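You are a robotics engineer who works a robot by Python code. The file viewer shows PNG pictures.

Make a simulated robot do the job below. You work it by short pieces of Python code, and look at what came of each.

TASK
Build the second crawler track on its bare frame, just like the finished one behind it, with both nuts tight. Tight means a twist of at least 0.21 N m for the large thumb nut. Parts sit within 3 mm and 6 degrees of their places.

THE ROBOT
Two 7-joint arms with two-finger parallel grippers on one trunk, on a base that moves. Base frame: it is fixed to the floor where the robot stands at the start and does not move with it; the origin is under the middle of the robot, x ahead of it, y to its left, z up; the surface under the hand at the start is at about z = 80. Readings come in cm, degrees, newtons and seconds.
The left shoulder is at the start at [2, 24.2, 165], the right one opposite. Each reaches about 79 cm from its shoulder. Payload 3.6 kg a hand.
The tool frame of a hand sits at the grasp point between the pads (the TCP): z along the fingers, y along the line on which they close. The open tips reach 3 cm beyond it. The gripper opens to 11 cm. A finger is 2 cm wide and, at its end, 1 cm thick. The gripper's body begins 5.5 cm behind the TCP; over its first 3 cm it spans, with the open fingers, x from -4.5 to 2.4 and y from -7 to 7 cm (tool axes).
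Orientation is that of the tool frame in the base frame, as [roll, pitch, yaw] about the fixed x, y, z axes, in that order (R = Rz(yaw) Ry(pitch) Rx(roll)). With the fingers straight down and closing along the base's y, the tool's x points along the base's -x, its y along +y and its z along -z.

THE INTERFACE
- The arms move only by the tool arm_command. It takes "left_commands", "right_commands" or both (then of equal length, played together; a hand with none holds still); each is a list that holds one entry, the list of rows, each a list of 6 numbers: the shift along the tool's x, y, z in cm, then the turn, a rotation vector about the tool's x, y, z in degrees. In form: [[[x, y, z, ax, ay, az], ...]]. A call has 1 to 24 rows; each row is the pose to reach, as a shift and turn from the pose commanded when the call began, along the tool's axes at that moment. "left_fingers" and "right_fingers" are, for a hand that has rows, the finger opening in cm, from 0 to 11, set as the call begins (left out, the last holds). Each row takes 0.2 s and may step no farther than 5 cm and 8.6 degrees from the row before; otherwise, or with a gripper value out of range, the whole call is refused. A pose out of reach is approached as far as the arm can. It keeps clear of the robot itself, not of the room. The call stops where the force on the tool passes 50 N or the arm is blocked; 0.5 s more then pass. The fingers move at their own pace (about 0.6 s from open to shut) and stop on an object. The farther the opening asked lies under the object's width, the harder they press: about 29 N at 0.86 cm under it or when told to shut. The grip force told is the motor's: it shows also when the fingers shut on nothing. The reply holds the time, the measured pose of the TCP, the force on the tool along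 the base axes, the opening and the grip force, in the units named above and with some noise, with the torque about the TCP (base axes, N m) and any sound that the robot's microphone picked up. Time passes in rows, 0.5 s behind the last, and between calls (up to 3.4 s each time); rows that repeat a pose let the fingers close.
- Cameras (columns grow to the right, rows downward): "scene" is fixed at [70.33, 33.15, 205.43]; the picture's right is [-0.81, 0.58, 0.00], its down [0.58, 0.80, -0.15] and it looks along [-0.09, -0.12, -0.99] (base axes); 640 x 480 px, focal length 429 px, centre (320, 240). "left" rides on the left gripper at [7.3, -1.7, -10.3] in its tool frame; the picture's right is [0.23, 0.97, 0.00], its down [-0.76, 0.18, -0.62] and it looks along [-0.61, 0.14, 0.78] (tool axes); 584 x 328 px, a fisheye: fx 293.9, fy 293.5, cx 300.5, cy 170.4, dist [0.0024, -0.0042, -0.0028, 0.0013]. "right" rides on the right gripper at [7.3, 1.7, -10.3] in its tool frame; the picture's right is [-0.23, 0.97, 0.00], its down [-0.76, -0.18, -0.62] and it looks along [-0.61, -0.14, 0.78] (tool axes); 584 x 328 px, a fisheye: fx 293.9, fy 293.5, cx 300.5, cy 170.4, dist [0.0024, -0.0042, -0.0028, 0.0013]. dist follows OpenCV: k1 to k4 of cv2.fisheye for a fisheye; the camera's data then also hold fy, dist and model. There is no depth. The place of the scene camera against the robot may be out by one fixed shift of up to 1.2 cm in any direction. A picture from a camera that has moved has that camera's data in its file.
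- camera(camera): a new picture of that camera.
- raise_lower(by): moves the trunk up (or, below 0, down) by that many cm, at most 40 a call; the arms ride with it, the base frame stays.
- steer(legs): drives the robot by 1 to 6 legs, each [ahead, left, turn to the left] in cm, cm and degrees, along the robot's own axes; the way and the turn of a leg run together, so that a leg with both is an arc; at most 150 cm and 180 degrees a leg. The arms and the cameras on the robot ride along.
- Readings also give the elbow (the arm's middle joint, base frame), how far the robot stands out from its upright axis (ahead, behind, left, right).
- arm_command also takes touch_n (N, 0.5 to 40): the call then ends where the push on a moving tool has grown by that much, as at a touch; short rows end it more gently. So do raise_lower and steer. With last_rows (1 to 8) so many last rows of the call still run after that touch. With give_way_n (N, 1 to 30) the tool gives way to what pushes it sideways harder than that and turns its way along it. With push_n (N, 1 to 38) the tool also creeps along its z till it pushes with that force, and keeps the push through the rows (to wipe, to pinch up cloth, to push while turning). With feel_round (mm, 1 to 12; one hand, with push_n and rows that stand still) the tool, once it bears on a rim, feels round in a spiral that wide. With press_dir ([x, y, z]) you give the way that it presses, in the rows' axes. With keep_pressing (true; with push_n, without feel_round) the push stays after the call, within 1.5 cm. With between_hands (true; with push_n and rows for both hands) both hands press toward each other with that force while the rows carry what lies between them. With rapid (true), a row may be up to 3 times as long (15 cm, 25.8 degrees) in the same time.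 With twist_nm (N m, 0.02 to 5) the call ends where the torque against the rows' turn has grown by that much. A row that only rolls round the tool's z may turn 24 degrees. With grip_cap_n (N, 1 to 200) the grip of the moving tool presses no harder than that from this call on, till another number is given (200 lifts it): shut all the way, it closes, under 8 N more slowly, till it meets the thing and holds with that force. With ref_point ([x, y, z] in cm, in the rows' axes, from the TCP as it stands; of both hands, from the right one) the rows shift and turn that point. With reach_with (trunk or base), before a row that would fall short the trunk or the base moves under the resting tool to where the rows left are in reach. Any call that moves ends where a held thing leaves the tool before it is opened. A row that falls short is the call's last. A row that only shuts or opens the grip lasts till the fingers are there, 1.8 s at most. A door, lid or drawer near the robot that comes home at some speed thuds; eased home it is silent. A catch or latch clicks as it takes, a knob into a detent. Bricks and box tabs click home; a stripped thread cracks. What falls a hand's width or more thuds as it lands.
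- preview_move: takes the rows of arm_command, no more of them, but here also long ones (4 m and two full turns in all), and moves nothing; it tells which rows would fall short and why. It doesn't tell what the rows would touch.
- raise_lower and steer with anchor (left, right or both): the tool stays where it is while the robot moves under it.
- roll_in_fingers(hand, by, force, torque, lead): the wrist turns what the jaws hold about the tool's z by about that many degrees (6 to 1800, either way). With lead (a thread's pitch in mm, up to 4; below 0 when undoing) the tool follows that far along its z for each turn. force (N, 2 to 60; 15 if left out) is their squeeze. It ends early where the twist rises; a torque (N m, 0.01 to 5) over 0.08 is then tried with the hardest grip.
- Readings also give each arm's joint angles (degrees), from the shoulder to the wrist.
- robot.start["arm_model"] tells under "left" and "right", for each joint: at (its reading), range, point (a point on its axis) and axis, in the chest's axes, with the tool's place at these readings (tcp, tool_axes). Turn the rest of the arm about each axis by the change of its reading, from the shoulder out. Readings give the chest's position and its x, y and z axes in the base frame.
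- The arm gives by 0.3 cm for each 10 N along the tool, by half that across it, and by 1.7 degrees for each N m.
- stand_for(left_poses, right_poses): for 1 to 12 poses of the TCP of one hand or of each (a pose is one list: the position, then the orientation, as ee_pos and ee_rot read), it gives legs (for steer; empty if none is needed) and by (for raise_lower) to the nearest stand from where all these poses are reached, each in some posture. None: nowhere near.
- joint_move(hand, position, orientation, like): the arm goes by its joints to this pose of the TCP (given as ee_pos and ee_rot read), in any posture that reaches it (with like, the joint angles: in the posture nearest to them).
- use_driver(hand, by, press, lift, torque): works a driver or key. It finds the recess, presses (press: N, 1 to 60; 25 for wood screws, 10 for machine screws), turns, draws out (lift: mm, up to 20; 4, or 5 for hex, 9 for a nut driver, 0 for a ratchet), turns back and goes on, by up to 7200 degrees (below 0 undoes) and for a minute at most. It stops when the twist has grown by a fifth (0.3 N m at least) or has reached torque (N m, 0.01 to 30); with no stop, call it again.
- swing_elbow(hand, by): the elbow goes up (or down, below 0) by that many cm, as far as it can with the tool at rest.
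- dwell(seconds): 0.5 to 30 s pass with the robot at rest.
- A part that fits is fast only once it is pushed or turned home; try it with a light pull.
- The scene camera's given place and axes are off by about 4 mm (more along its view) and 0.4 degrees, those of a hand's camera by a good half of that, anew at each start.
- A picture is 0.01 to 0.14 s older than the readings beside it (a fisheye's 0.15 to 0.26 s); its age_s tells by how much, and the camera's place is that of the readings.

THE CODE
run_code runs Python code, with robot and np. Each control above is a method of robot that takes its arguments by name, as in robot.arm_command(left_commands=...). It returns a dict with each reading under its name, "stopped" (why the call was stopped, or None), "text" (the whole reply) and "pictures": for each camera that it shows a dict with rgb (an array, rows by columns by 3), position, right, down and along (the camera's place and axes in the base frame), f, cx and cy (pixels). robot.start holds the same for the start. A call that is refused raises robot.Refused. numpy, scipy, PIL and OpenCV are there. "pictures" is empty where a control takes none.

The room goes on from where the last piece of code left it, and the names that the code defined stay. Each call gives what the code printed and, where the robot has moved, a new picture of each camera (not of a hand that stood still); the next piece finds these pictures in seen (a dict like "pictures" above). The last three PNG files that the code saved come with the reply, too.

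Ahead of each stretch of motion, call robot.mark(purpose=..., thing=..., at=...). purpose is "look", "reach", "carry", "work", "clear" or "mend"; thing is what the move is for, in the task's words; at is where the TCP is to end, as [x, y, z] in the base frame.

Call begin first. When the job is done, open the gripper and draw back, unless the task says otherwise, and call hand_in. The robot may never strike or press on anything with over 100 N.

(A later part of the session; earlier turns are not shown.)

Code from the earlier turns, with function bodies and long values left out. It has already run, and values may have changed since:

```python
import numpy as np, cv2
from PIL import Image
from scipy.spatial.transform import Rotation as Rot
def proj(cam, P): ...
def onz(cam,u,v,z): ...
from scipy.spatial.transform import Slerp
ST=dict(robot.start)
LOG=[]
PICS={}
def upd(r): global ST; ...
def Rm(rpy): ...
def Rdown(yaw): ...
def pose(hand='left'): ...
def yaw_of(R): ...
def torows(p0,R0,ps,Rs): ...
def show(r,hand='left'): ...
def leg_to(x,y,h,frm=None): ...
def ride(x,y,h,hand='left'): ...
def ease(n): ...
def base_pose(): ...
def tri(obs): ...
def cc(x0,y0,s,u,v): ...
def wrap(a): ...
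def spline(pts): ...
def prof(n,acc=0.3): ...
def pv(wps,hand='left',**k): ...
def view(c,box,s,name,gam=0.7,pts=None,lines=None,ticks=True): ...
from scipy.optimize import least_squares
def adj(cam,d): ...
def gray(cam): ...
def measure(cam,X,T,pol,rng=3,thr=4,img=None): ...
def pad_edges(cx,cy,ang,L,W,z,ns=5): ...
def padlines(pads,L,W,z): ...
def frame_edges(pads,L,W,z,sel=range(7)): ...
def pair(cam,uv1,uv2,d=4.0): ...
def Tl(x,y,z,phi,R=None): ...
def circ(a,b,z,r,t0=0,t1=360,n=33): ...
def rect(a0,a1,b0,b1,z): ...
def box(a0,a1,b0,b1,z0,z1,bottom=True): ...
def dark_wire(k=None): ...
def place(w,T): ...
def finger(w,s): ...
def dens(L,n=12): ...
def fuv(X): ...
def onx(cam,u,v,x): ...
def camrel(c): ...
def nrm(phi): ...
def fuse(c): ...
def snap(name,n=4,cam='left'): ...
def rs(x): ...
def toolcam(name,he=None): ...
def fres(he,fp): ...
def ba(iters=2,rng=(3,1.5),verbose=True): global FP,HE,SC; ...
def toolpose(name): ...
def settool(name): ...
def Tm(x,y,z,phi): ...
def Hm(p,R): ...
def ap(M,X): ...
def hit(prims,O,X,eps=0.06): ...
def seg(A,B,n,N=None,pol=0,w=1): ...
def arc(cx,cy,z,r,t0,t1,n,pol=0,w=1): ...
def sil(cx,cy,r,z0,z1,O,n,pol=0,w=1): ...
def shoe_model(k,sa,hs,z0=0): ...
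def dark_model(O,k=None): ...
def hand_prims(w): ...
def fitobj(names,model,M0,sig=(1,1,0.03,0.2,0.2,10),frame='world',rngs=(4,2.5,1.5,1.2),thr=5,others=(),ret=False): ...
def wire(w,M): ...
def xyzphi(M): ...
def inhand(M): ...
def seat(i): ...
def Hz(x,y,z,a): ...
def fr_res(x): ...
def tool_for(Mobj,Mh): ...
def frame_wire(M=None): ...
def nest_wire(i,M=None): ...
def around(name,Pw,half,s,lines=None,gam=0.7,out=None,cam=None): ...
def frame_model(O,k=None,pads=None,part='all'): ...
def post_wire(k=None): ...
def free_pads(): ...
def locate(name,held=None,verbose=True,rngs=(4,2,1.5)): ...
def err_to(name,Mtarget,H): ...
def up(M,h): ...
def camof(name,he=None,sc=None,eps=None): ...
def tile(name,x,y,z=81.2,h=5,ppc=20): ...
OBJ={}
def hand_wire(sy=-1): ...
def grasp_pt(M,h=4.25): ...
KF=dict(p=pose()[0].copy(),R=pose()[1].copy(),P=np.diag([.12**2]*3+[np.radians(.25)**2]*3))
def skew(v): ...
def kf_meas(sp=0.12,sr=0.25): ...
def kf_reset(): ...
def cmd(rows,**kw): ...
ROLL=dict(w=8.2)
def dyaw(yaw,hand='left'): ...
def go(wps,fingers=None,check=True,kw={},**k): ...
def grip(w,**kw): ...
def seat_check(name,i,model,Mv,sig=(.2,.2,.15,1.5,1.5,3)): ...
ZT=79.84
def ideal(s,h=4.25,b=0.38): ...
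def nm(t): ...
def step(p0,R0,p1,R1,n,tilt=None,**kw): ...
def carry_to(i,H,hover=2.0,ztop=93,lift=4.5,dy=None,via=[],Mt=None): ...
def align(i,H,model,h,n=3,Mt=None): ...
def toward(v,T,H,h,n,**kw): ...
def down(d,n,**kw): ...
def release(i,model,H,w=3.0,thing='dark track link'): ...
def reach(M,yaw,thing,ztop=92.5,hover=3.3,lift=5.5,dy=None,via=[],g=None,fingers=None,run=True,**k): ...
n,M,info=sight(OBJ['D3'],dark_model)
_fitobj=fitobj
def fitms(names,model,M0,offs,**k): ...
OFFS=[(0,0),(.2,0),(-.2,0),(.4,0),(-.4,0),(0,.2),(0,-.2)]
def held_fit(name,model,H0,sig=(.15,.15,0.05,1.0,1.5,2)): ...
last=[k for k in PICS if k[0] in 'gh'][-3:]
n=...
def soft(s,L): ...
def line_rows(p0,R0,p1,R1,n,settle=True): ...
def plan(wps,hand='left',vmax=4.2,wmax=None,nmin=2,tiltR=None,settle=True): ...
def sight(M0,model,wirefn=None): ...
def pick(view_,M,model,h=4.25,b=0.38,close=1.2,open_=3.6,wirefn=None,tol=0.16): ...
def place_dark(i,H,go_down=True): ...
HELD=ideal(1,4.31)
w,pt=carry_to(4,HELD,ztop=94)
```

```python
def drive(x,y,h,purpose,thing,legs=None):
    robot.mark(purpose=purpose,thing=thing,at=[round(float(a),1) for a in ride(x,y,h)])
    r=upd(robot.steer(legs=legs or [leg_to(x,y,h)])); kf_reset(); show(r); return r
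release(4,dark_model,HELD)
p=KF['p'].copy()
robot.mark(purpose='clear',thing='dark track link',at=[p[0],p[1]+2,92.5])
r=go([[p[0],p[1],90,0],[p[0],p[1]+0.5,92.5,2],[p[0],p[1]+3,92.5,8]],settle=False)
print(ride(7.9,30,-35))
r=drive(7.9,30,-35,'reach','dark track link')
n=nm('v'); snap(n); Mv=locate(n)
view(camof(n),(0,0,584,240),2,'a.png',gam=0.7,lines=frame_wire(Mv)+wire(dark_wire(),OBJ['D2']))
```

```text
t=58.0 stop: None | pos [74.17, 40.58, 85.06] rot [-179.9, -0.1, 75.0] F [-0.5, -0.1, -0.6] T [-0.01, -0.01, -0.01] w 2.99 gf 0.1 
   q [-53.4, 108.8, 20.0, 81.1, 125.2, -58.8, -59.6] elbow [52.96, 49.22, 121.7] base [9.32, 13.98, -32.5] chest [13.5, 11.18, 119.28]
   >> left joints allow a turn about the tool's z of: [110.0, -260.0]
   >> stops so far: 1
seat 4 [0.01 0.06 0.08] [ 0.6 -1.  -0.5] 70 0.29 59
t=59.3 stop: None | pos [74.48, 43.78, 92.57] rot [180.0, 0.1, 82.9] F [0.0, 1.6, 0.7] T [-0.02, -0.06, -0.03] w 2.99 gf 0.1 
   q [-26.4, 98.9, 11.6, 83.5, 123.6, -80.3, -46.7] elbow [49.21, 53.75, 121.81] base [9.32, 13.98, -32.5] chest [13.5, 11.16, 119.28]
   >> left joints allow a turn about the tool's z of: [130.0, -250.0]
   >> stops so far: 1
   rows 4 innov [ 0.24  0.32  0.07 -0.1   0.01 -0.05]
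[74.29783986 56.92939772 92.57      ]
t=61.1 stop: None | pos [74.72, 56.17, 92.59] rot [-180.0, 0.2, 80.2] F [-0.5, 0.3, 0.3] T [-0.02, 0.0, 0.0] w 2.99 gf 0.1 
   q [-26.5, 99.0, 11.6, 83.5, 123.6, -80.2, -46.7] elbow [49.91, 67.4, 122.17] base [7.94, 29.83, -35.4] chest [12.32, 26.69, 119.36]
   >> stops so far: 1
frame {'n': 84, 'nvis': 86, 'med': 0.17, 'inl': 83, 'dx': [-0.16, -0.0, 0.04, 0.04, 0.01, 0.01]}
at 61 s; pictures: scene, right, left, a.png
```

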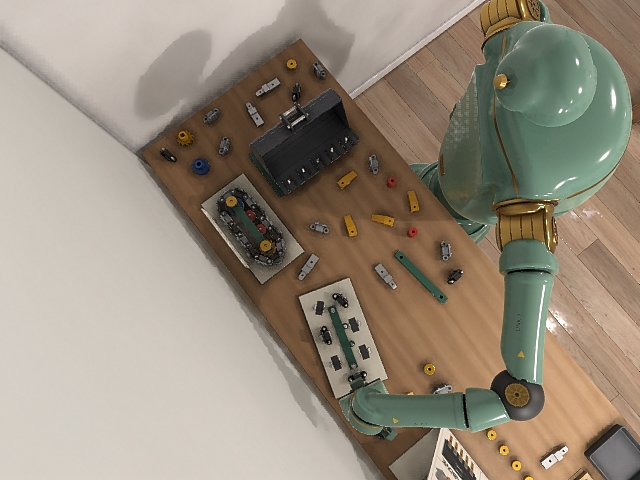

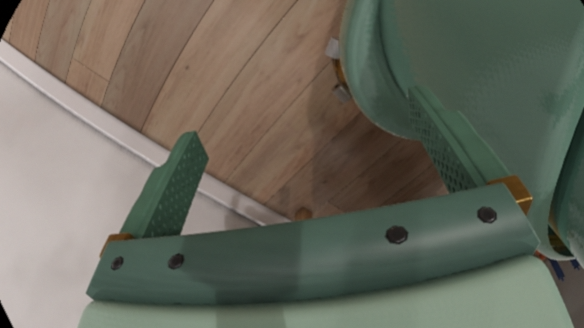

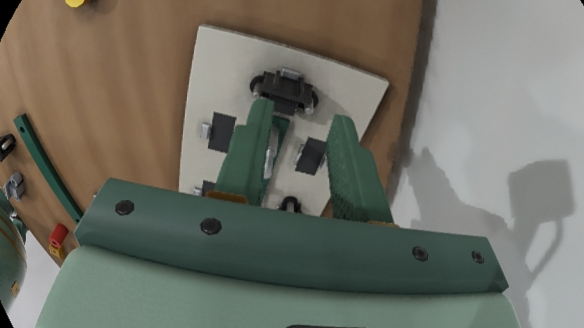

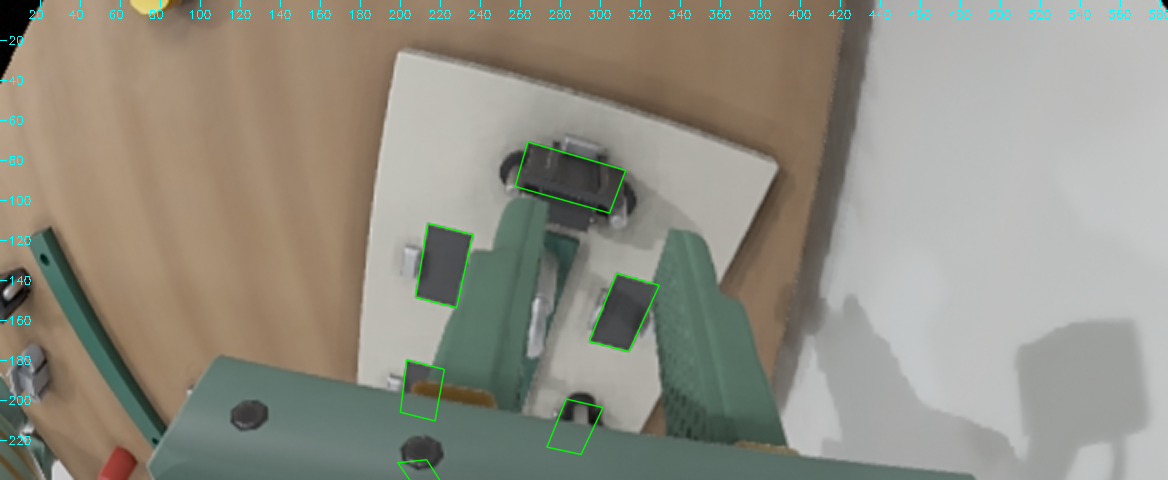

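```python
print('leaflet back corner',onz(camof('b1'),541,167,ZT).round(1),'front corner',onz(camof('L0'),519,217,ZT).round(1))
M,info=fitms(['b1','b2','b3'],dark_model,Tm(77.1,69.5,ZT,28),OFFS[:3],rngs=(3,2,1.2)); print(xyzphi(M),info); OBJ['D2']=M
g=grasp_pt(M); dy=dyaw(xyzphi(M)[3]+90)
robot.mark(purpose='reach',thing='dark track link',at=list(g.round(1)))
r=go([[g[0]-1,g[1]-5,91.5,dy*0.85],[g[0],g[1]-0.8,89.5,dy],[g[0],g[1]-0.5,87.3,dy]],vmax=3)
n,M,info=sight(M,dark_model)
```

```text
leaflet back corner [80.9 79.4 79.8] front corner [62.2 79.7 79.8]
[77.16 69.56 79.83 28.05] {'n': 217, 'nvis': 307, 'med': 0.48, 'inl': 144, 'dx': [-0.22, 0.08, -0.01, -0.01, 0.07, 0.05]}
t=63.5 stop: None | pos [77.37, 69.16, 87.25] rot [180.0, 0.1, 118.1] F [0.3, 1.1, 0.0] T [0.02, 0.02, -0.05] w 2.99 gf 0.0 
   q [-57.3, 103.6, 17.5, 52.0, 147.7, -68.2, -47.6] elbow [52.26, 65.06, 119.85] base [7.94, 29.81, -35.4] chest [12.31, 26.71, 119.37]
   >> left joints allow a turn about the tool's z of: [130.0, -220.0]
   >> stops so far: 1
   rows 10 innov [-0.13 -0.07 -0.05 -0.09 -0.05  0.05]
seen [77.08 69.51 79.8  28.19] {'n': 98, 'nvis': 108, 'med': 0.32, 'inl': 75, 'dx': [-0.4, -0.1, -0.03, -0.01, 0.01, 0.14]}
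at 64 s; pictures: scene, left, c.png
```

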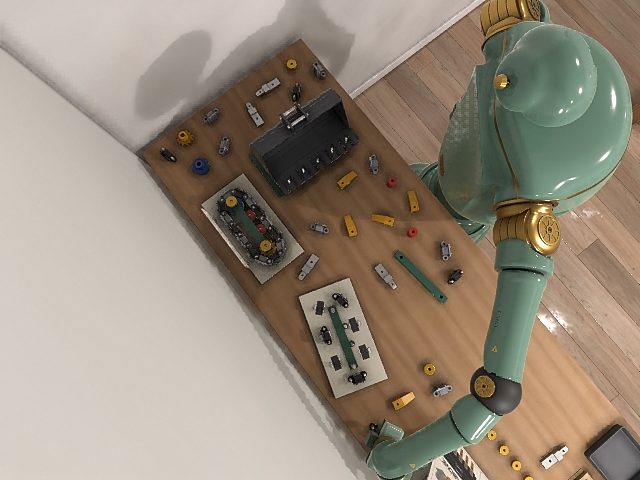

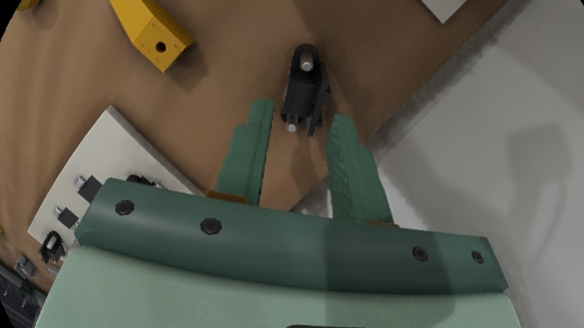

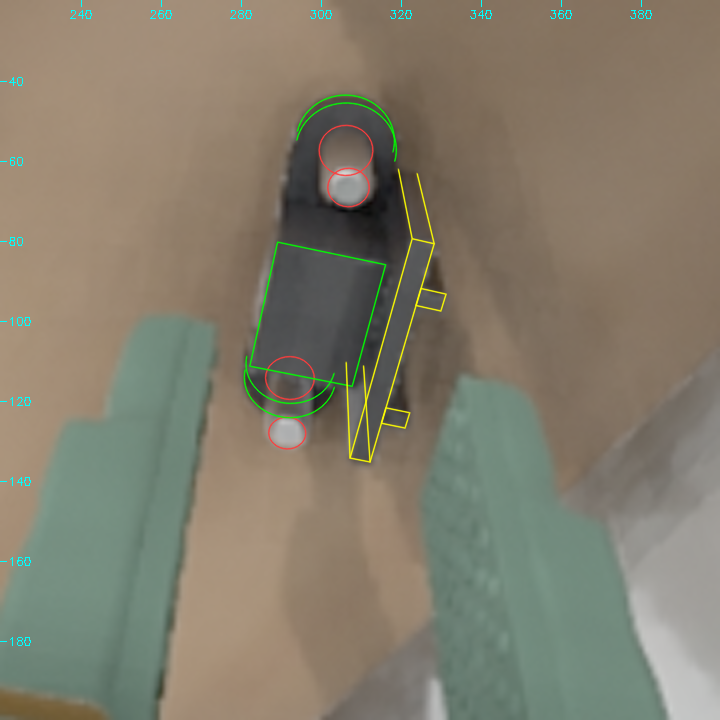

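```python
HELD=pick(n,M,dark_model)
if abs(ST['left_gripper_width']-2.28)<0.08:
    w,pt=carry_to(2,HELD,ztop=91.5,lift=3); w[0][1]-=0.8
    robot.mark(purpose='carry',thing='dark track link',at=list(pt.round(1)))
    r=go(w)
    v,Mv,T,e=place_dark(2,HELD)
```

```text
t=65.0 stop: None | pos [77.15, 69.51, 84.07] rot [179.8, 0.0, 118.0] F [0.3, -1.1, -0.1] T [0.0, 0.0, -0.03] w 3.55 gf 0.1 
   q [-67.6, 109.7, 10.4, 48.0, 165.1, -60.1, -58.8] elbow [53.52, 62.96, 119.15] base [7.94, 29.81, -35.4] chest [12.21, 26.85, 119.48]
   >> left joints allow a turn about the tool's z of: [0.0, 0.0]
   >> stops so far: 1
before closing [-0.09 -0.16  4.31] [0.2 0.1 0.2] 74 0.28 56
t=65.7 stop: None | pos [77.17, 69.52, 84.11] rot [179.8, 0.0, 118.0] F [0.5, 0.0, 0.1] T [-0.01, 0.01, 0.01] w 2.32 gf 28.9 
   q [-67.6, 109.7, 10.5, 47.9, 165.0, -60.2, -58.8] elbow [53.52, 62.96, 119.15] base [7.94, 29.81, -35.4] chest [12.21, 26.86, 119.48]
   >> left joints allow a turn about the tool's z of: [0.0, 0.0]
   >> stops so far: 1
held (array([-0.02, -0.37,  4.31]), array([-0.6,  0.3,  1. ])) {'n': 71, 'nvis': 97, 'med': 0.26, 'inl': 60, 'dx': [0.15, 0.01, -0.0, 0.61, 0.3, -1.0]}
HELD (array([-0.02, -0.37,  4.31]), array([0., 0., 0.]))
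t=68.3 stop: None | pos [76.37, 48.25, 87.24] rot [-180.0, -0.2, 75.1] F [-0.8, 0.0, -0.6] T [0.03, 0.0, -0.01] w 2.32 gf 28.8 
   q [-55.0, 118.9, 19.0, 77.7, 134.1, -58.0, -56.7] elbow [55.74, 58.54, 124.15] base [7.94, 29.81, -35.4] chest [12.21, 26.86, 119.49]
   >> left joints allow a turn about the tool's z of: [120.0, -250.0]
   >> stops so far: 1
   rows 12 innov [ 0.04  0.13 -0.11  0.19 -0.05  0.07]
frame {'n': 65, 'nvis': 94, 'med': 0.18, 'inl': 65, 'dx': [-0.12, -0.04, -0.15, -0.09, 0.05, 0.11]}
err (array([-0.29,  0.01,  2.06]), array([-0.2,  0.2, -0.1]))
t=69.1 stop: None | pos [76.47, 48.01, 86.04] rot [-179.9, -0.2, 75.1] F [0.5, 0.7, -1.1] T [-0.01, 0.0, 0.01] w 2.32 gf 28.8 
   q [-58.2, 119.8, 20.1, 76.7, 134.2, -55.9, -57.3] elbow [56.24, 58.09, 123.18] base [7.94, 29.81, -35.4] chest [12.21, 26.85, 119.49]
   >> left joints allow a turn about the tool's z of: [120.0, -250.0]
   >> stops so far: 1
frame {'n': 64, 'nvis': 92, 'med': 0.18, 'inl': 61, 'dx': [-0.01, -0.07, -0.04, -0.05, 0.05, 0.04]}
err (array([0.12, 0.03, 0.64]), array([-0.2,  0.2, -0. ]))
t=70.3 stop: None | pos [76.35, 48.14, 85.43] rot [-179.7, -0.1, 74.9] F [-2.8, -0.6, 4.4] T [-0.08, 0.12, -0.02] w 2.32 gf 28.8 
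   q [-59.8, 119.9, 21.0, 75.7, 134.7, -55.4, -58.4] elbow [56.18, 57.73, 122.85] base [7.94, 29.81, -35.4] chest [12.09, 26.77, 119.42]
   >> left joints allow a turn about the tool's z of: [120.0, -250.0]
   >> stops so far: 1
frame {'n': 61, 'nvis': 88, 'med': 0.16, 'inl': 59, 'dx': [0.02, 0.03, -0.03, -0.06, 0.04, -0.06]}
err (array([-0.02,  0.06,  0.07]), array([-0.3,  0.1, -0. ]))
at 70 s; pictures: scene, left, a.png, b.png
```

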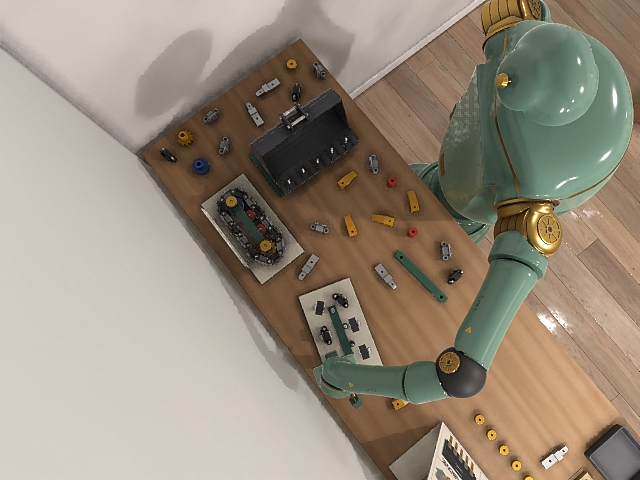

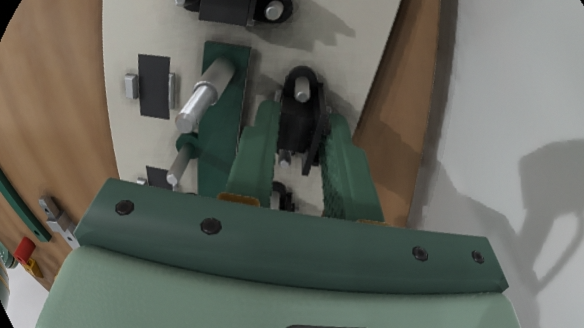

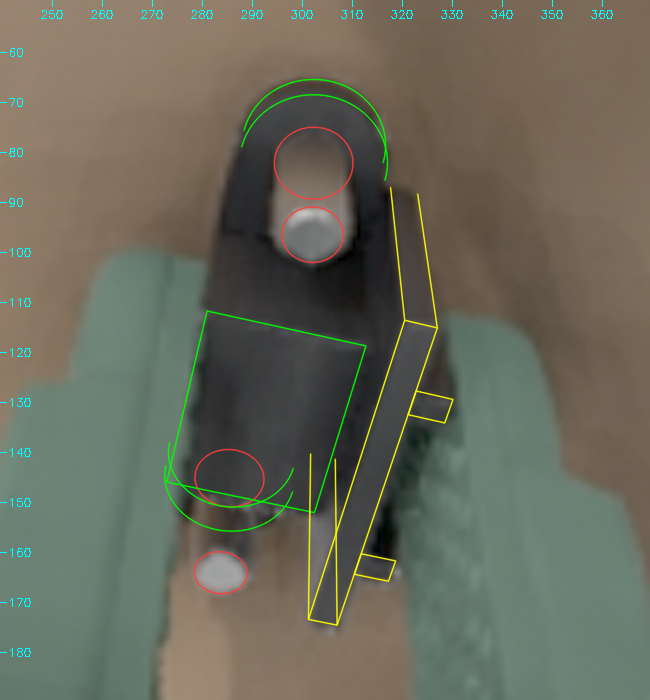

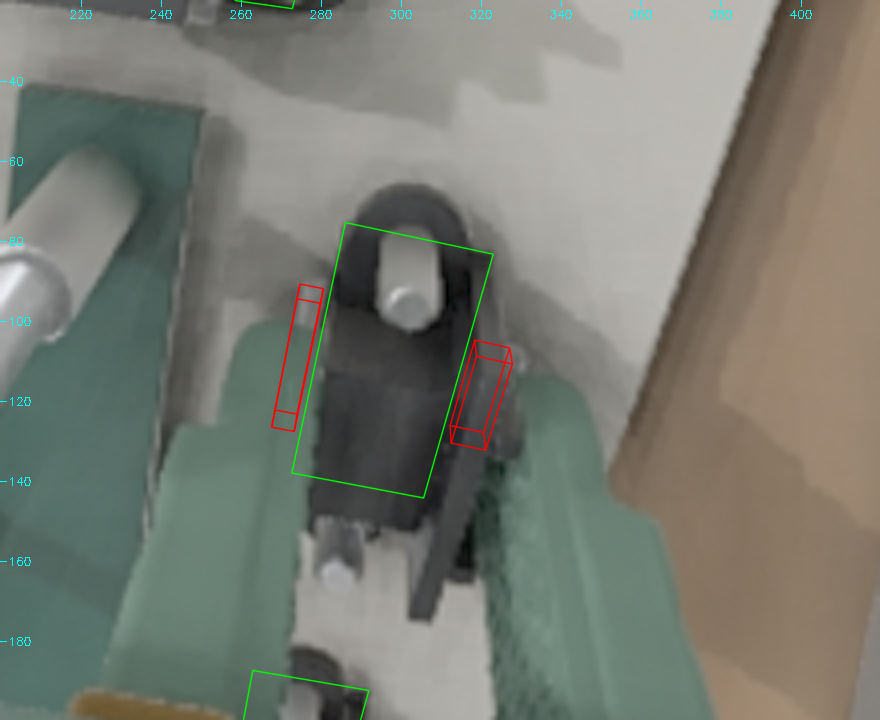

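```python
GK=dict(er=0.75,hr=0.46,he=1.4,ba=1.0,bb=0.77,hb=1.8,sa=1.75,s0=0.9,s1=1.2,hs=2.5,ga=0.95,gw=0.13,g1=1.55); GZ=0.55
def grey_wire(k=None):
    k=k or GK; G=(0,255,0); Y=(255,255,0); Rr=(255,60,60); o=[]
    for s in (-1,1):
        o+=[(circ(2*s,0,k['he'],k['hr']),Rr),(circ(2*s,0,k['he'],k['er']),G),(circ(2*s,0,0,k['er'],-90*s,90*s if s>0 else 270),G)]
        o+=[(rect(s*k['ga']-k['gw'],s*k['ga']+k['gw'],k['s1'],k['g1'],k['hs']),Y),(np.array([[s*k['ga'],k['g1'],0],[s*k['ga'],k['g1'],k['hs']]]),Y)]
    o+=[(rect(-k['ba'],k['ba'],-k['bb'],k['bb'],k['hb']),G)]+[(l,Y) for l in box(-k['sa'],k['sa'],k['s0'],k['s1'],0,k['hs'],False)]
    return o
print([k for k in PICS])
p1,p2=onz(camof('L2'),290+488/7-0.43,50+408/7-0.43,ZT+1.4),onz(camof('L2'),290+641/7-0.43,50+224/7-0.43,ZT+1.4); print(p1,p2,np.linalg.norm(p1-p2))
m=(p1+p2)/2; OBJ['G3']=Tm(m[0],m[1],ZT,np.degrees(np.arctan2(*(p2-p1)[1::-1]))-90); print(xyzphi(OBJ['G3']))
OBJ['G2']=Tm(31.6,41.1,ZT,149)
ims=[around(v,OBJ[k][:3,3]+[0,0,1.2],h,s_,w_,gam=0.8) for k,v,h,s_ in [('G3','L2',30,9),('G2','c1',45,6)] for w_ in (None,wire(grey_wire(),OBJ[k]))]
Image.fromarray(np.concatenate([np.concatenate(ims[i:i+2],1) for i in (0,2)])).save('a.png')
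cA=camof('a1'); W=[]
for u1,u2 in [((188.3,43.8),(229.4,71.9)),((104.3,41.7),(143.3,41.8))]:
    p1,p2=onz(cA,*u1,81.04+2.3),onz(cA,*u2,81.04+2.3); m=(p1+p2)/2; W+=wire(grey_wire(),Tm(m[0],m[1],81.04+GZ,np.degrees(np.arctan2(*(p2-p1)[1::-1]))+90))
view(cA,(90,0,260,100),7,'b.png',gam=0.7,lines=W)
view(camof('a3'),(0,0,230,130),5,'c.png',gam=0.55)
```

```text
['s0', 's1', 's2', 'a1', 'L0', 'L1', 'L2', 'S0', 'a2', 'a3', 'a4', 'b1', 'b2', 'b3', 'R0', 'R1', 'S1', 'b4', 'c1', 'g1', 'g2', 'h3', 'p4', 'p5', 'p6', 'p7', 'p8', 'r9', 'c10', 'g11', 'g12', 'h13', 'p14', 'p15', 'p16', 'r17', 'v18', 'c19', 'g20', 'h21', 'p22', 'p23', 'p24']
[59.25082147 12.83490564 81.24      ] [56.7813918  16.01990006 81.24      ] 4.0301702577129
[58.02 14.43 79.84 37.79]
at 70 s; pictures: a.png, b.png, c.png
```

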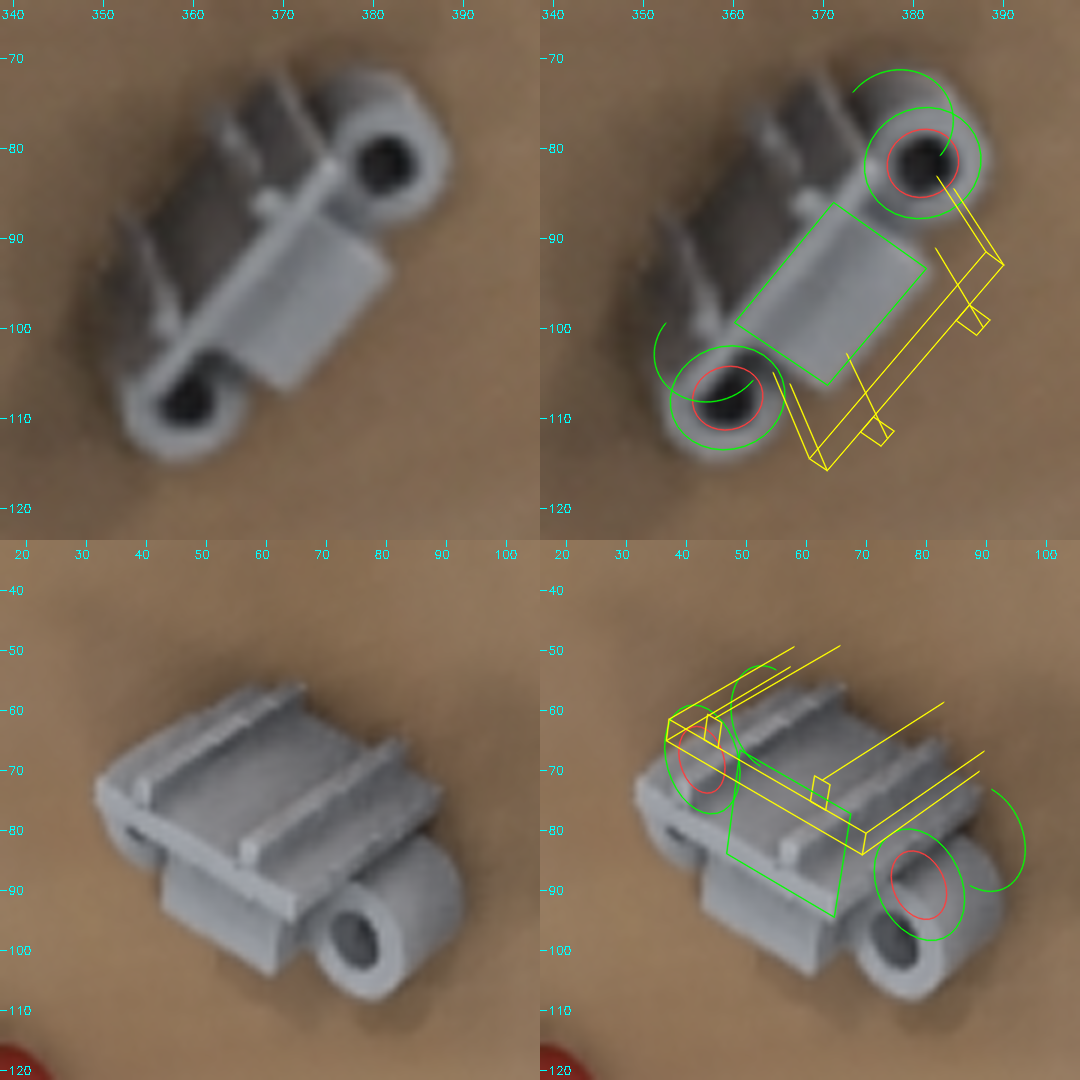

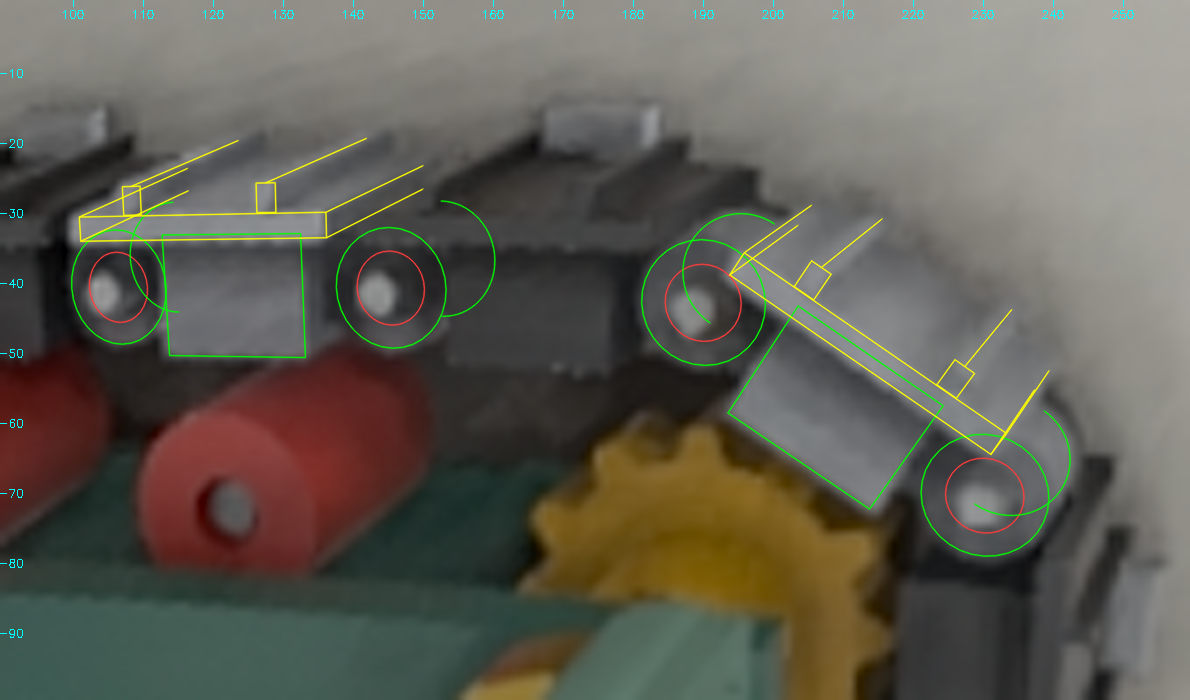

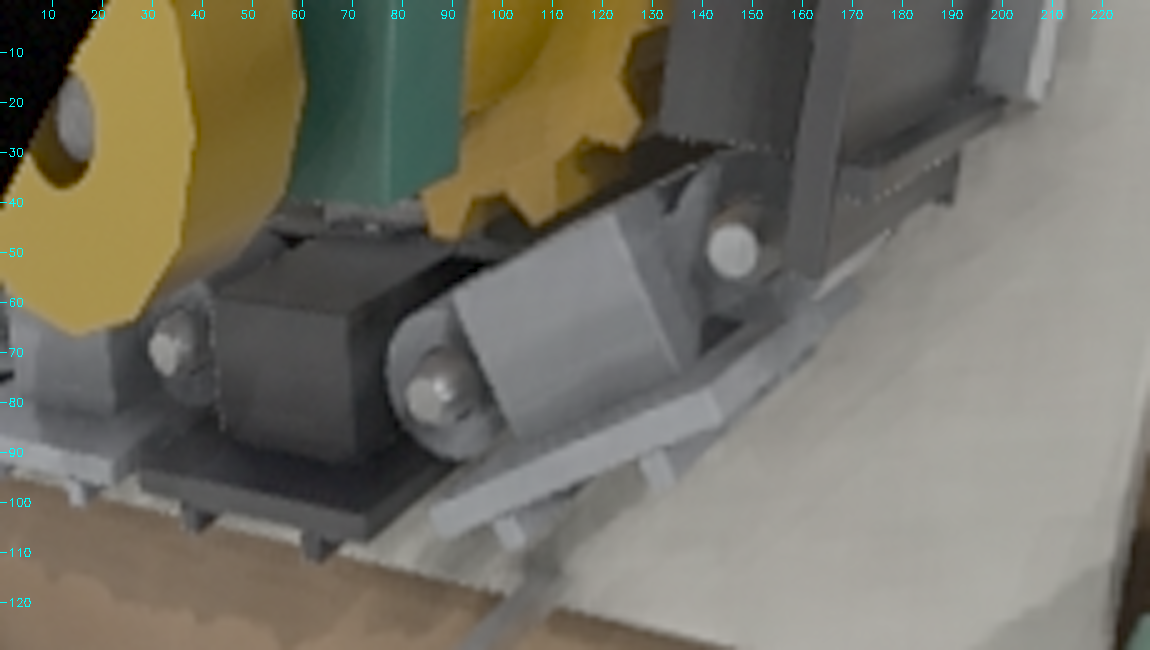

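```python
def grey_model(O,k=None):
    k=k or GK; pr,E=shoe_model(k,k['sa'],k['hs']); ba_,bb,hb=k['ba'],k['bb'],k['hb']
    pr+=[('box',-ba_,ba_,-bb,k['s0']+.05,0,hb),('box',-2,2,-0.3,0.3,0,k['he']-0.3)]
    E+=seg([-ba_,-bb,hb],[ba_,-bb,hb],8)+seg([-k['sa'],k['s1'],0],[k['sa'],k['s1'],0],6,w=0.5)
    for s in (-1,1):
        pr+=[('cyl',2*s,0,k['er'],0,k['he'])]
        E+=seg([s*ba_,-bb,hb],[s*ba_,bb,hb],6)+arc(2*s,0,k['he'],k['hr'],0,360,16,pol=1,w=1.5)+arc(2*s,0,k['he'],k['er'],0,360,20)+sil(2*s,0,k['er'],0,k['he'],O,3)+arc(2*s,0,0,k['er'],-90*s,90*s if s>0 else 270,8,w=0.6)
    return pr,E
def fit_shape(items,model,K,keys,rngs=(2.5,1.5,1.2),prior=0.3,zsig=0.08):
    """items: list of (view, M); refines shared measures K[keys] and each view's planar pose"""
    x0=np.array([K[k] for k in keys]); x=np.r_[x0,np.zeros(4*len(items))]
    Mx=lambda M,d:M@Hz(d[0],d[1],d[2],d[3])
    for rg in rngs:
        k=dict(K); k.update(zip(keys,x)); data=[]
        for j,(n,M) in enumerate(items):
            Mj=Mx(M,x[len(keys)+4*j:][:4]); c=camof(n); O=ap(np.linalg.inv(Mj),c['position']); pr,E=model(O,k)
            X,T,N=[np.array([e[i] for e in E]) for i in range(3)]
            if 'lg' not in PICS[n]: PICS[n]['lg']=255*(gray(PICS[n]).clip(0)/255)**0.7
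            m,nn,ok,st=measure(c,ap(Mj,X),(T@Mj[:3,:3].T,N@Mj[:3,:3].T),np.array([e[3] for e in E]),rng=rg,thr=6,img=PICS[n]['lg']); ok&=~hit(pr,O,X)
            if 'ee' in PICS[n]:
                Hi=np.linalg.inv(Hm(*toolpose(n))); ok&=~hit(hand_prims(PICS[n]['w']),ap(Hi,c['position']),ap(Hi,ap(Mj,X)),eps=0.2)
            data.append((c,O,M,m,nn,ok))
        def res(x):
            k=dict(K); k.update(zip(keys,x)); o=[]
            for j,(c,O,M,m,nn,ok) in enumerate(data):
                X=np.array([e[0] for e in model(O,k)[1]]); v=((proj(c,ap(Mx(M,x[len(keys)+4*j:][:4]),X))-m)*nn).sum(1)[ok]/0.4; o.append(np.sign(v)*np.sqrt(np.log1p(v*v)))
            return np.concatenate(o+[(x[:len(keys)]-x0)/prior,x[len(keys)+2::4]/zsig])
        s=least_squares(res,x,max_nfev=15); x=s.x
    K.update({k:float(v) for k,v in zip(keys,x)}); print({k:round(K[k],2) for k in keys},x[len(keys):].reshape(-1,4).round(2).tolist())
    return [Mx(M,x[len(keys)+4*j:][:4]) for j,(n,M) in enumerate(items)]
GK.update(er=0.8,he=1.4,hb=1.9)
OBJ['G3']=Tm(58.02,14.43,ZT,217.8)
cc1=camof('c1'); print(onz(cc1,74.7,98.7,ZT+1.4),onz(cc1,38.7,81,ZT+1.4))
p1=onz(cc1,74.7,98.7,ZT+1.4); ph=149.; M0=Tm(p1[0],p1[1],ZT,ph)@Hm([-2,0,0],np.eye(3)); print(xyzphi(M0))
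M,info=fitms('c1',grey_model,M0,OFFS,rngs=(3,2,1.5)); print(xyzphi(M),info); OBJ['G2']=M
Ms=fit_shape([('L2',OBJ['G3']),('c1',M),('g2',M),('h3',M)],grey_model,GK,['er','hr','he','ba','bb','hb','sa','hs','s0','s1','g1'])
ims=[around(v,Mm[:3,3]+[0,0,1.2],h,s_,wire(grey_wire(),Mm),gam=0.8) for Mm,v,h,s_ in zip(Ms,['L2','c1','g2','h3'],[30,45,45,45],[9,6,6,6])]
Image.fromarray(np.concatenate([np.concatenate(ims[i:i+2],1) for i in (0,2)])).save('a.png')
```

```text
[33.37709339 42.12386892 81.24      ] [31.55661779 38.48561549 81.24      ]
[ 32.35  40.41  79.84 149.  ]
[ 32.38  40.4   79.83 150.37] {'n': 111, 'nvis': 139, 'med': 0.45, 'inl': 71, 'dx': [-0.19, -0.03, -0.01, 0.15, -0.04, 1.37]}
{'er': 0.83, 'hr': 0.41, 'he': 1.43, 'ba': 1.08, 'bb': 0.81, 'hb': 1.9, 'sa': 1.95, 'hs': 2.56, 's0': 1.14, 's1': 1.14, 'g1': 1.49} [[-0.0, 0.03, 0.03, -0.51], [0.05, 0.19, 0.09, -1.56], [-0.31, -0.36, -0.19, 0.8], [-0.14, 0.05, 0.07, -0.82]]
at 70 s; pictures: a.png
```

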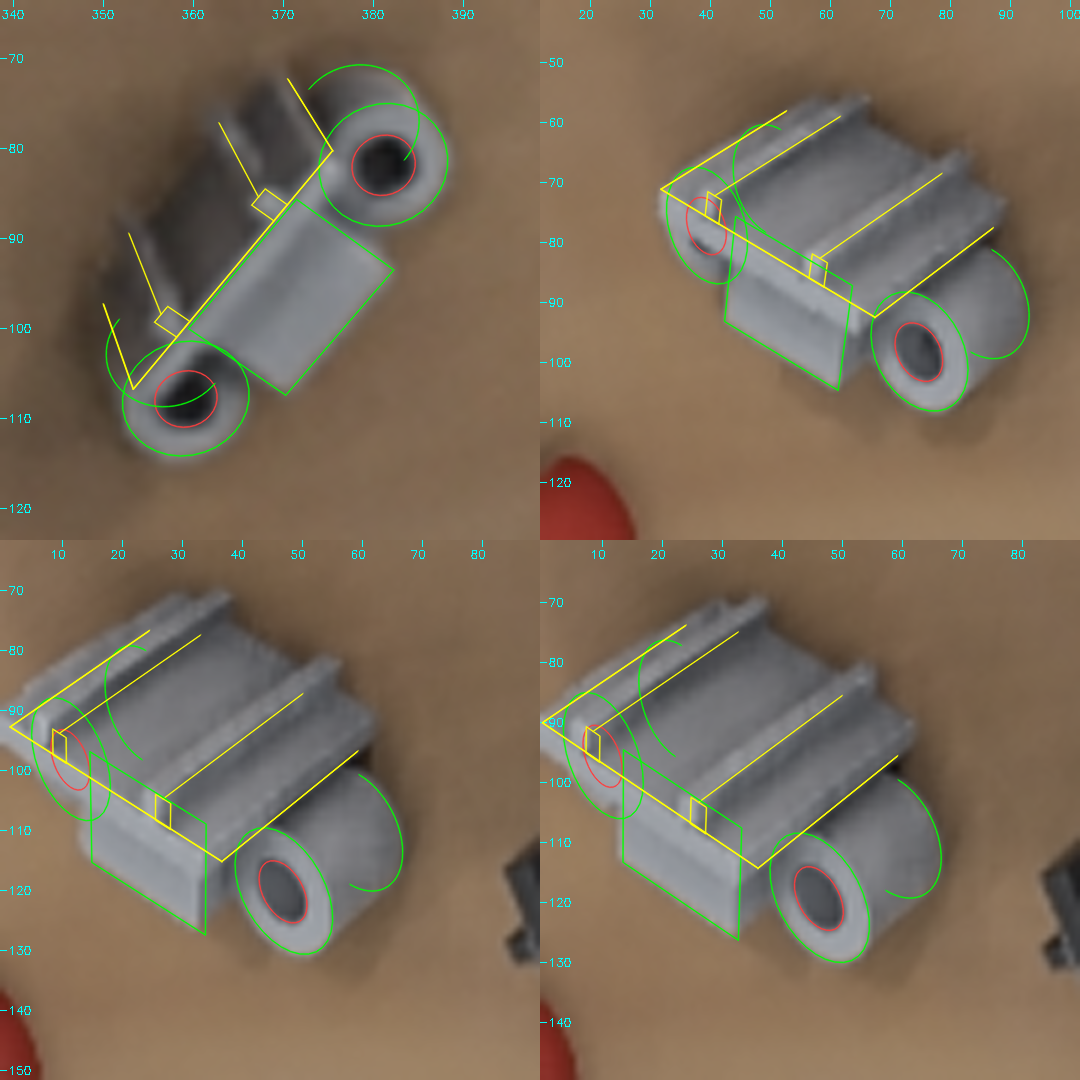

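```python
GK=dict(er=0.82,hr=0.43,e0=0.55,he=1.95,ba=1.05,bb=0.8,hb=2.4,sa=1.75,s0=0.9,s1=1.2,hs=3.1,ga=0.95,gw=0.13,g1=1.55); GZ=0.0
def grey_wire(k=None):
    k=k or GK; G=(0,255,0); Y=(255,255,0); Rr=(255,60,60); o=[]
    for s in (-1,1):
        o+=[(circ(2*s,0,k['he'],k['hr']),Rr),(circ(2*s,0,k['he'],k['er']),G),(circ(2*s,0,k['e0'],k['er'],-90*s,90*s if s>0 else 270),G)]
        o+=[(rect(s*k['ga']-k['gw'],s*k['ga']+k['gw'],k['s1'],k['g1'],k['hs']),Y),(np.array([[s*k['ga'],k['g1'],0],[s*k['ga'],k['g1'],k['hs']]]),Y)]
    o+=[(rect(-k['ba'],k['ba'],-k['bb'],k['bb'],k['hb']),G)]+[(l,Y) for l in box(-k['sa'],k['sa'],k['s0'],k['s1'],0,k['hs'],False)]
    return o
def grey_model(O,k=None):
    k=k or GK; pr,E=shoe_model(k,k['sa'],k['hs']); ba_,bb,hb=k['ba'],k['bb'],k['hb']
    pr+=[('box',-ba_,ba_,-bb,k['s0']+.05,0,hb)]
    E+=seg([-ba_,-bb,hb],[ba_,-bb,hb],8)+seg([-k['sa'],k['s1'],0],[k['sa'],k['s1'],0],6,w=0.5)
    for s in (-1,1):
        pr+=[('cyl',2*s,0,k['er'],k['e0'],k['he'])]
        E+=seg([s*ba_,-bb,hb],[s*ba_,bb,hb],6)+arc(2*s,0,k['he'],k['hr'],0,360,16,pol=1,w=1.5)+arc(2*s,0,k['he'],k['er'],0,360,20)+sil(2*s,0,k['er'],k['e0'],k['he'],O,3)+arc(2*s,0,k['e0'],k['er'],-90*s,90*s if s>0 else 270,8,w=0.6)
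    return pr,E
def from_holes(name,uv1,uv2,side,z):
    c=camof(name); p1,p2=onz(c,*uv1,z),onz(c,*uv2,z); m=(p1+p2)/2; a=np.degrees(np.arctan2(*(p2-p1)[1::-1]))
    ph=min((a+90,a-90),key=lambda t:abs(wrap(t-side))); return Tm(m[0],m[1],ZT,ph)
OBJ['G3']=from_holes('L2',(359.3,107.9),(381.1,81.6),218,ZT+1.95)
p1=onz(cc1,74.7,98.7,ZT+1.95); M0=Tm(p1[0],p1[1],ZT,149)@Hm([-2,0,0],np.eye(3))
its=[('L2',OBJ['G3'])]+[(v,fitms(v,grey_model,M0,OFFS,rngs=(3,2,1.5))[0]) for v in ('c1','g2','h3')]
Ms=fit_shape(its,grey_model,GK,['er','hr','he','e0','ba','bb','hb','sa'],prior=0.15)
ims=[around(v,Mm[:3,3]+[0,0,1.2],h,s_,wire(grey_wire(),Mm),gam=0.8) for Mm,v,h,s_ in zip(Ms,['L2','c1','g2','h3'],[30,45,45,45],[9,6,6,6])]
Image.fromarray(np.concatenate([np.concatenate(ims[i:i+2],1) for i in (0,2)])).save('a.png')
OBJ['G3']=Ms[0]; OBJ['G2']=Ms[1]
for k,(x,y,ph) in dict(G1=(56.4,71.3,-104),G4=(33.1,8.5,-28),G5=(66.1,-22.0,130),G6=(64.2,-32,96),G7=(28.7,-25.3,-1)).items():
    M,info=fitms('S0',grey_model,Tm(x,y,ZT,ph),[(a,b) for a in (-.4,0,.4) for b in (-.4,0,.4)],rngs=(1.2,1,1)); OBJ[k]=M; print(k,xyzphi(M),info)
ims=[around('S0',OBJ[k][:3,3]+[0,0,1.5],15,10,wire(grey_wire(),OBJ[k]),gam=0.7) for k in ('G1','G2','G4','G5','G6','G7')]
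Image.fromarray(np.concatenate([np.concatenate(ims[i:i+3],1) for i in (0,3)])).save('b.png')
```

```text
{'er': 0.8, 'hr': 0.39, 'he': 1.88, 'e0': 0.5, 'ba': 1.07, 'bb': 0.81, 'hb': 2.32, 'sa': 1.81} [[-0.03, -0.06, -0.0, -0.52], [-0.07, -0.07, -0.04, -0.21], [0.05, 0.08, 0.12, -0.22], [0.02, 0.04, 0.08, -0.51]]
G1 [  56.57   71.36   79.84 -103.37] {'n': 110, 'nvis': 159, 'med': 0.19, 'inl': 98, 'dx': [0.25, 0.3, -0.0, -0.0, 0.0, 0.63]}
G4 [ 32.93   7.91  79.84 -26.75] {'n': 105, 'nvis': 158, 'med': 0.2, 'inl': 93, 'dx': [0.2, -0.27, 0.0, -0.01, -0.0, 1.25]}
G5 [ 65.86 -22.03  79.84 128.06] {'n': 96, 'nvis': 157, 'med': 0.33, 'inl': 77, 'dx': [-0.2, -0.27, 0.0, 0.01, 0.01, -1.94]}
G6 [ 64.07 -31.78  79.84 103.02] {'n': 94, 'nvis': 153, 'med': 0.34, 'inl': 77, 'dx': [-0.1, -0.17, 0.0, 0.01, 0.0, 7.02]}
G7 [ 28.62 -25.17  79.84  -1.4 ] {'n': 82, 'nvis': 151, 'med': 0.34, 'inl': 63, 'dx': [-0.13, -0.08, -0.0, -0.0, 0.0, -0.4]}
at 70 s; pictures: a.png, b.png
```

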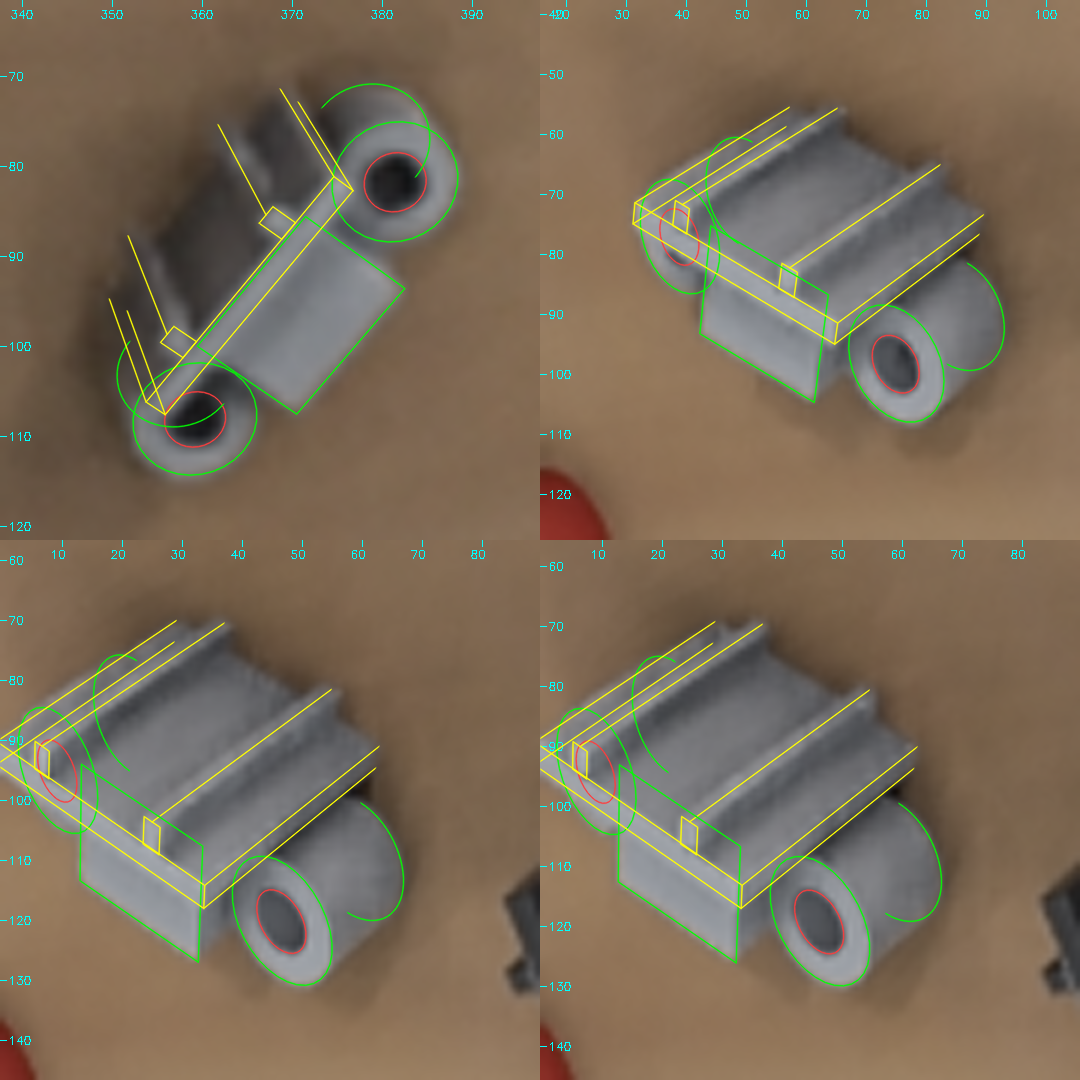

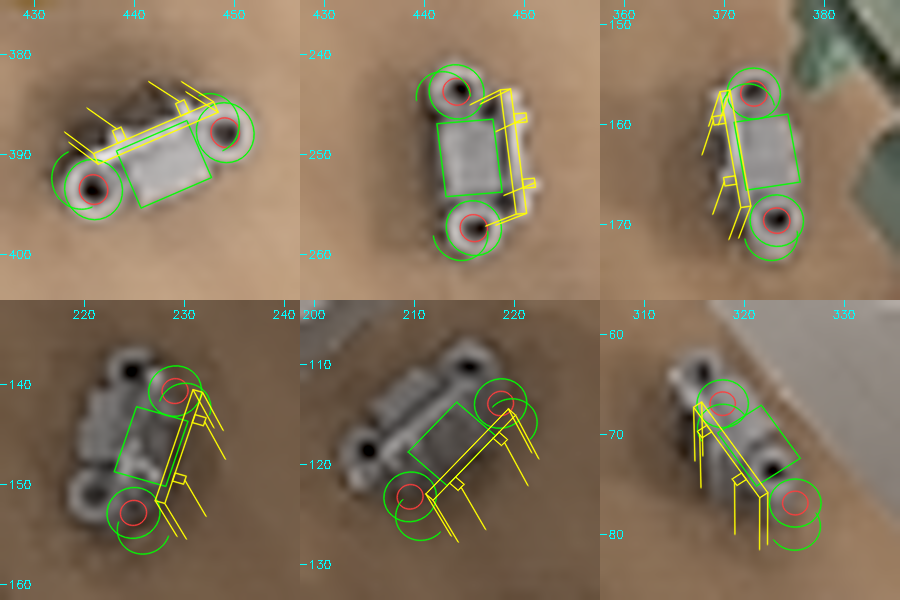

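```python
GK.update(hr=0.41,he=1.92,hb=2.33,sa=1.78,ba=1.05,bb=0.8,e0=0.52)
for k,(u1,u2,ph) in dict(G5=((224.8,138.7),(221.2,151.2),130),G6=((215.5,110.2),(205.3,118.6),96),G7=((315.7,63.7),(322.7,73.6),0)).items():
    OBJ[k]=from_holes('S0',u1,u2,ph,ZT+1.8); print(k,xyzphi(OBJ[k]))
release(2,dark_model,HELD)
yw=xyzphi(OBJ['G1'])[3]+90
print(reach(OBJ['G1'],yw,'grey track link',ztop=93,run=False))
r=reach(OBJ['G1'],yw,'grey track link',ztop=93,lift=6.5)
n,M,info=sight(OBJ['G1'],grey_model,grey_wire)
```

```text
G5 [ 66.52 -23.22  79.84 130.85]
G6 [ 64.24 -33.58  79.84  96.42]
G7 [ 28.53 -26.47  79.84  -2.27]
t=71.3 stop: None | pos [76.38, 48.15, 85.38] rot [-179.7, -0.1, 74.9] F [0.0, -0.5, 0.4] T [-0.03, 0.0, -0.01] w 2.98 gf 0.0 
   q [-59.8, 119.9, 21.0, 75.7, 134.8, -55.4, -58.4] elbow [56.18, 57.73, 122.85] base [7.95, 29.81, -35.4] chest [12.2, 26.83, 119.52]
   >> left joints allow a turn about the tool's z of: [120.0, -250.0]
   >> stops so far: 1
seat 2 [0.03 0.05 0.09] [ 0.3 -0.7 -0.8] 72 0.27 59
(17, 'every row is in reach')
t=75.0 stop: None | pos [56.63, 70.99, 87.27] rot [179.9, -0.2, -13.1] F [0.4, 0.4, 0.2] T [-0.04, 0.01, 0.0] w 2.98 gf 0.1 
   q [38.4, 117.9, -88.2, 106.3, 119.0, -39.2, -169.1] elbow [39.39, 72.52, 129.68] base [7.95, 29.81, -35.4] chest [12.25, 26.92, 119.55]
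   >> left joints allow a turn about the tool's z of: [10.0, -360.0]
   >> stops so far: 1
   rows 17 innov [ 0.15 -0.   -0.12 -0.14 -0.17  0.27]
seen [  56.62   71.32   79.79 -103.32] {'n': 131, 'nvis': 153, 'med': 0.31, 'inl': 102, 'dx': [-0.06, 0.03, -0.05, 0.02, 0.14, 0.05]}
at 75 s; pictures: scene, left, c.png
```

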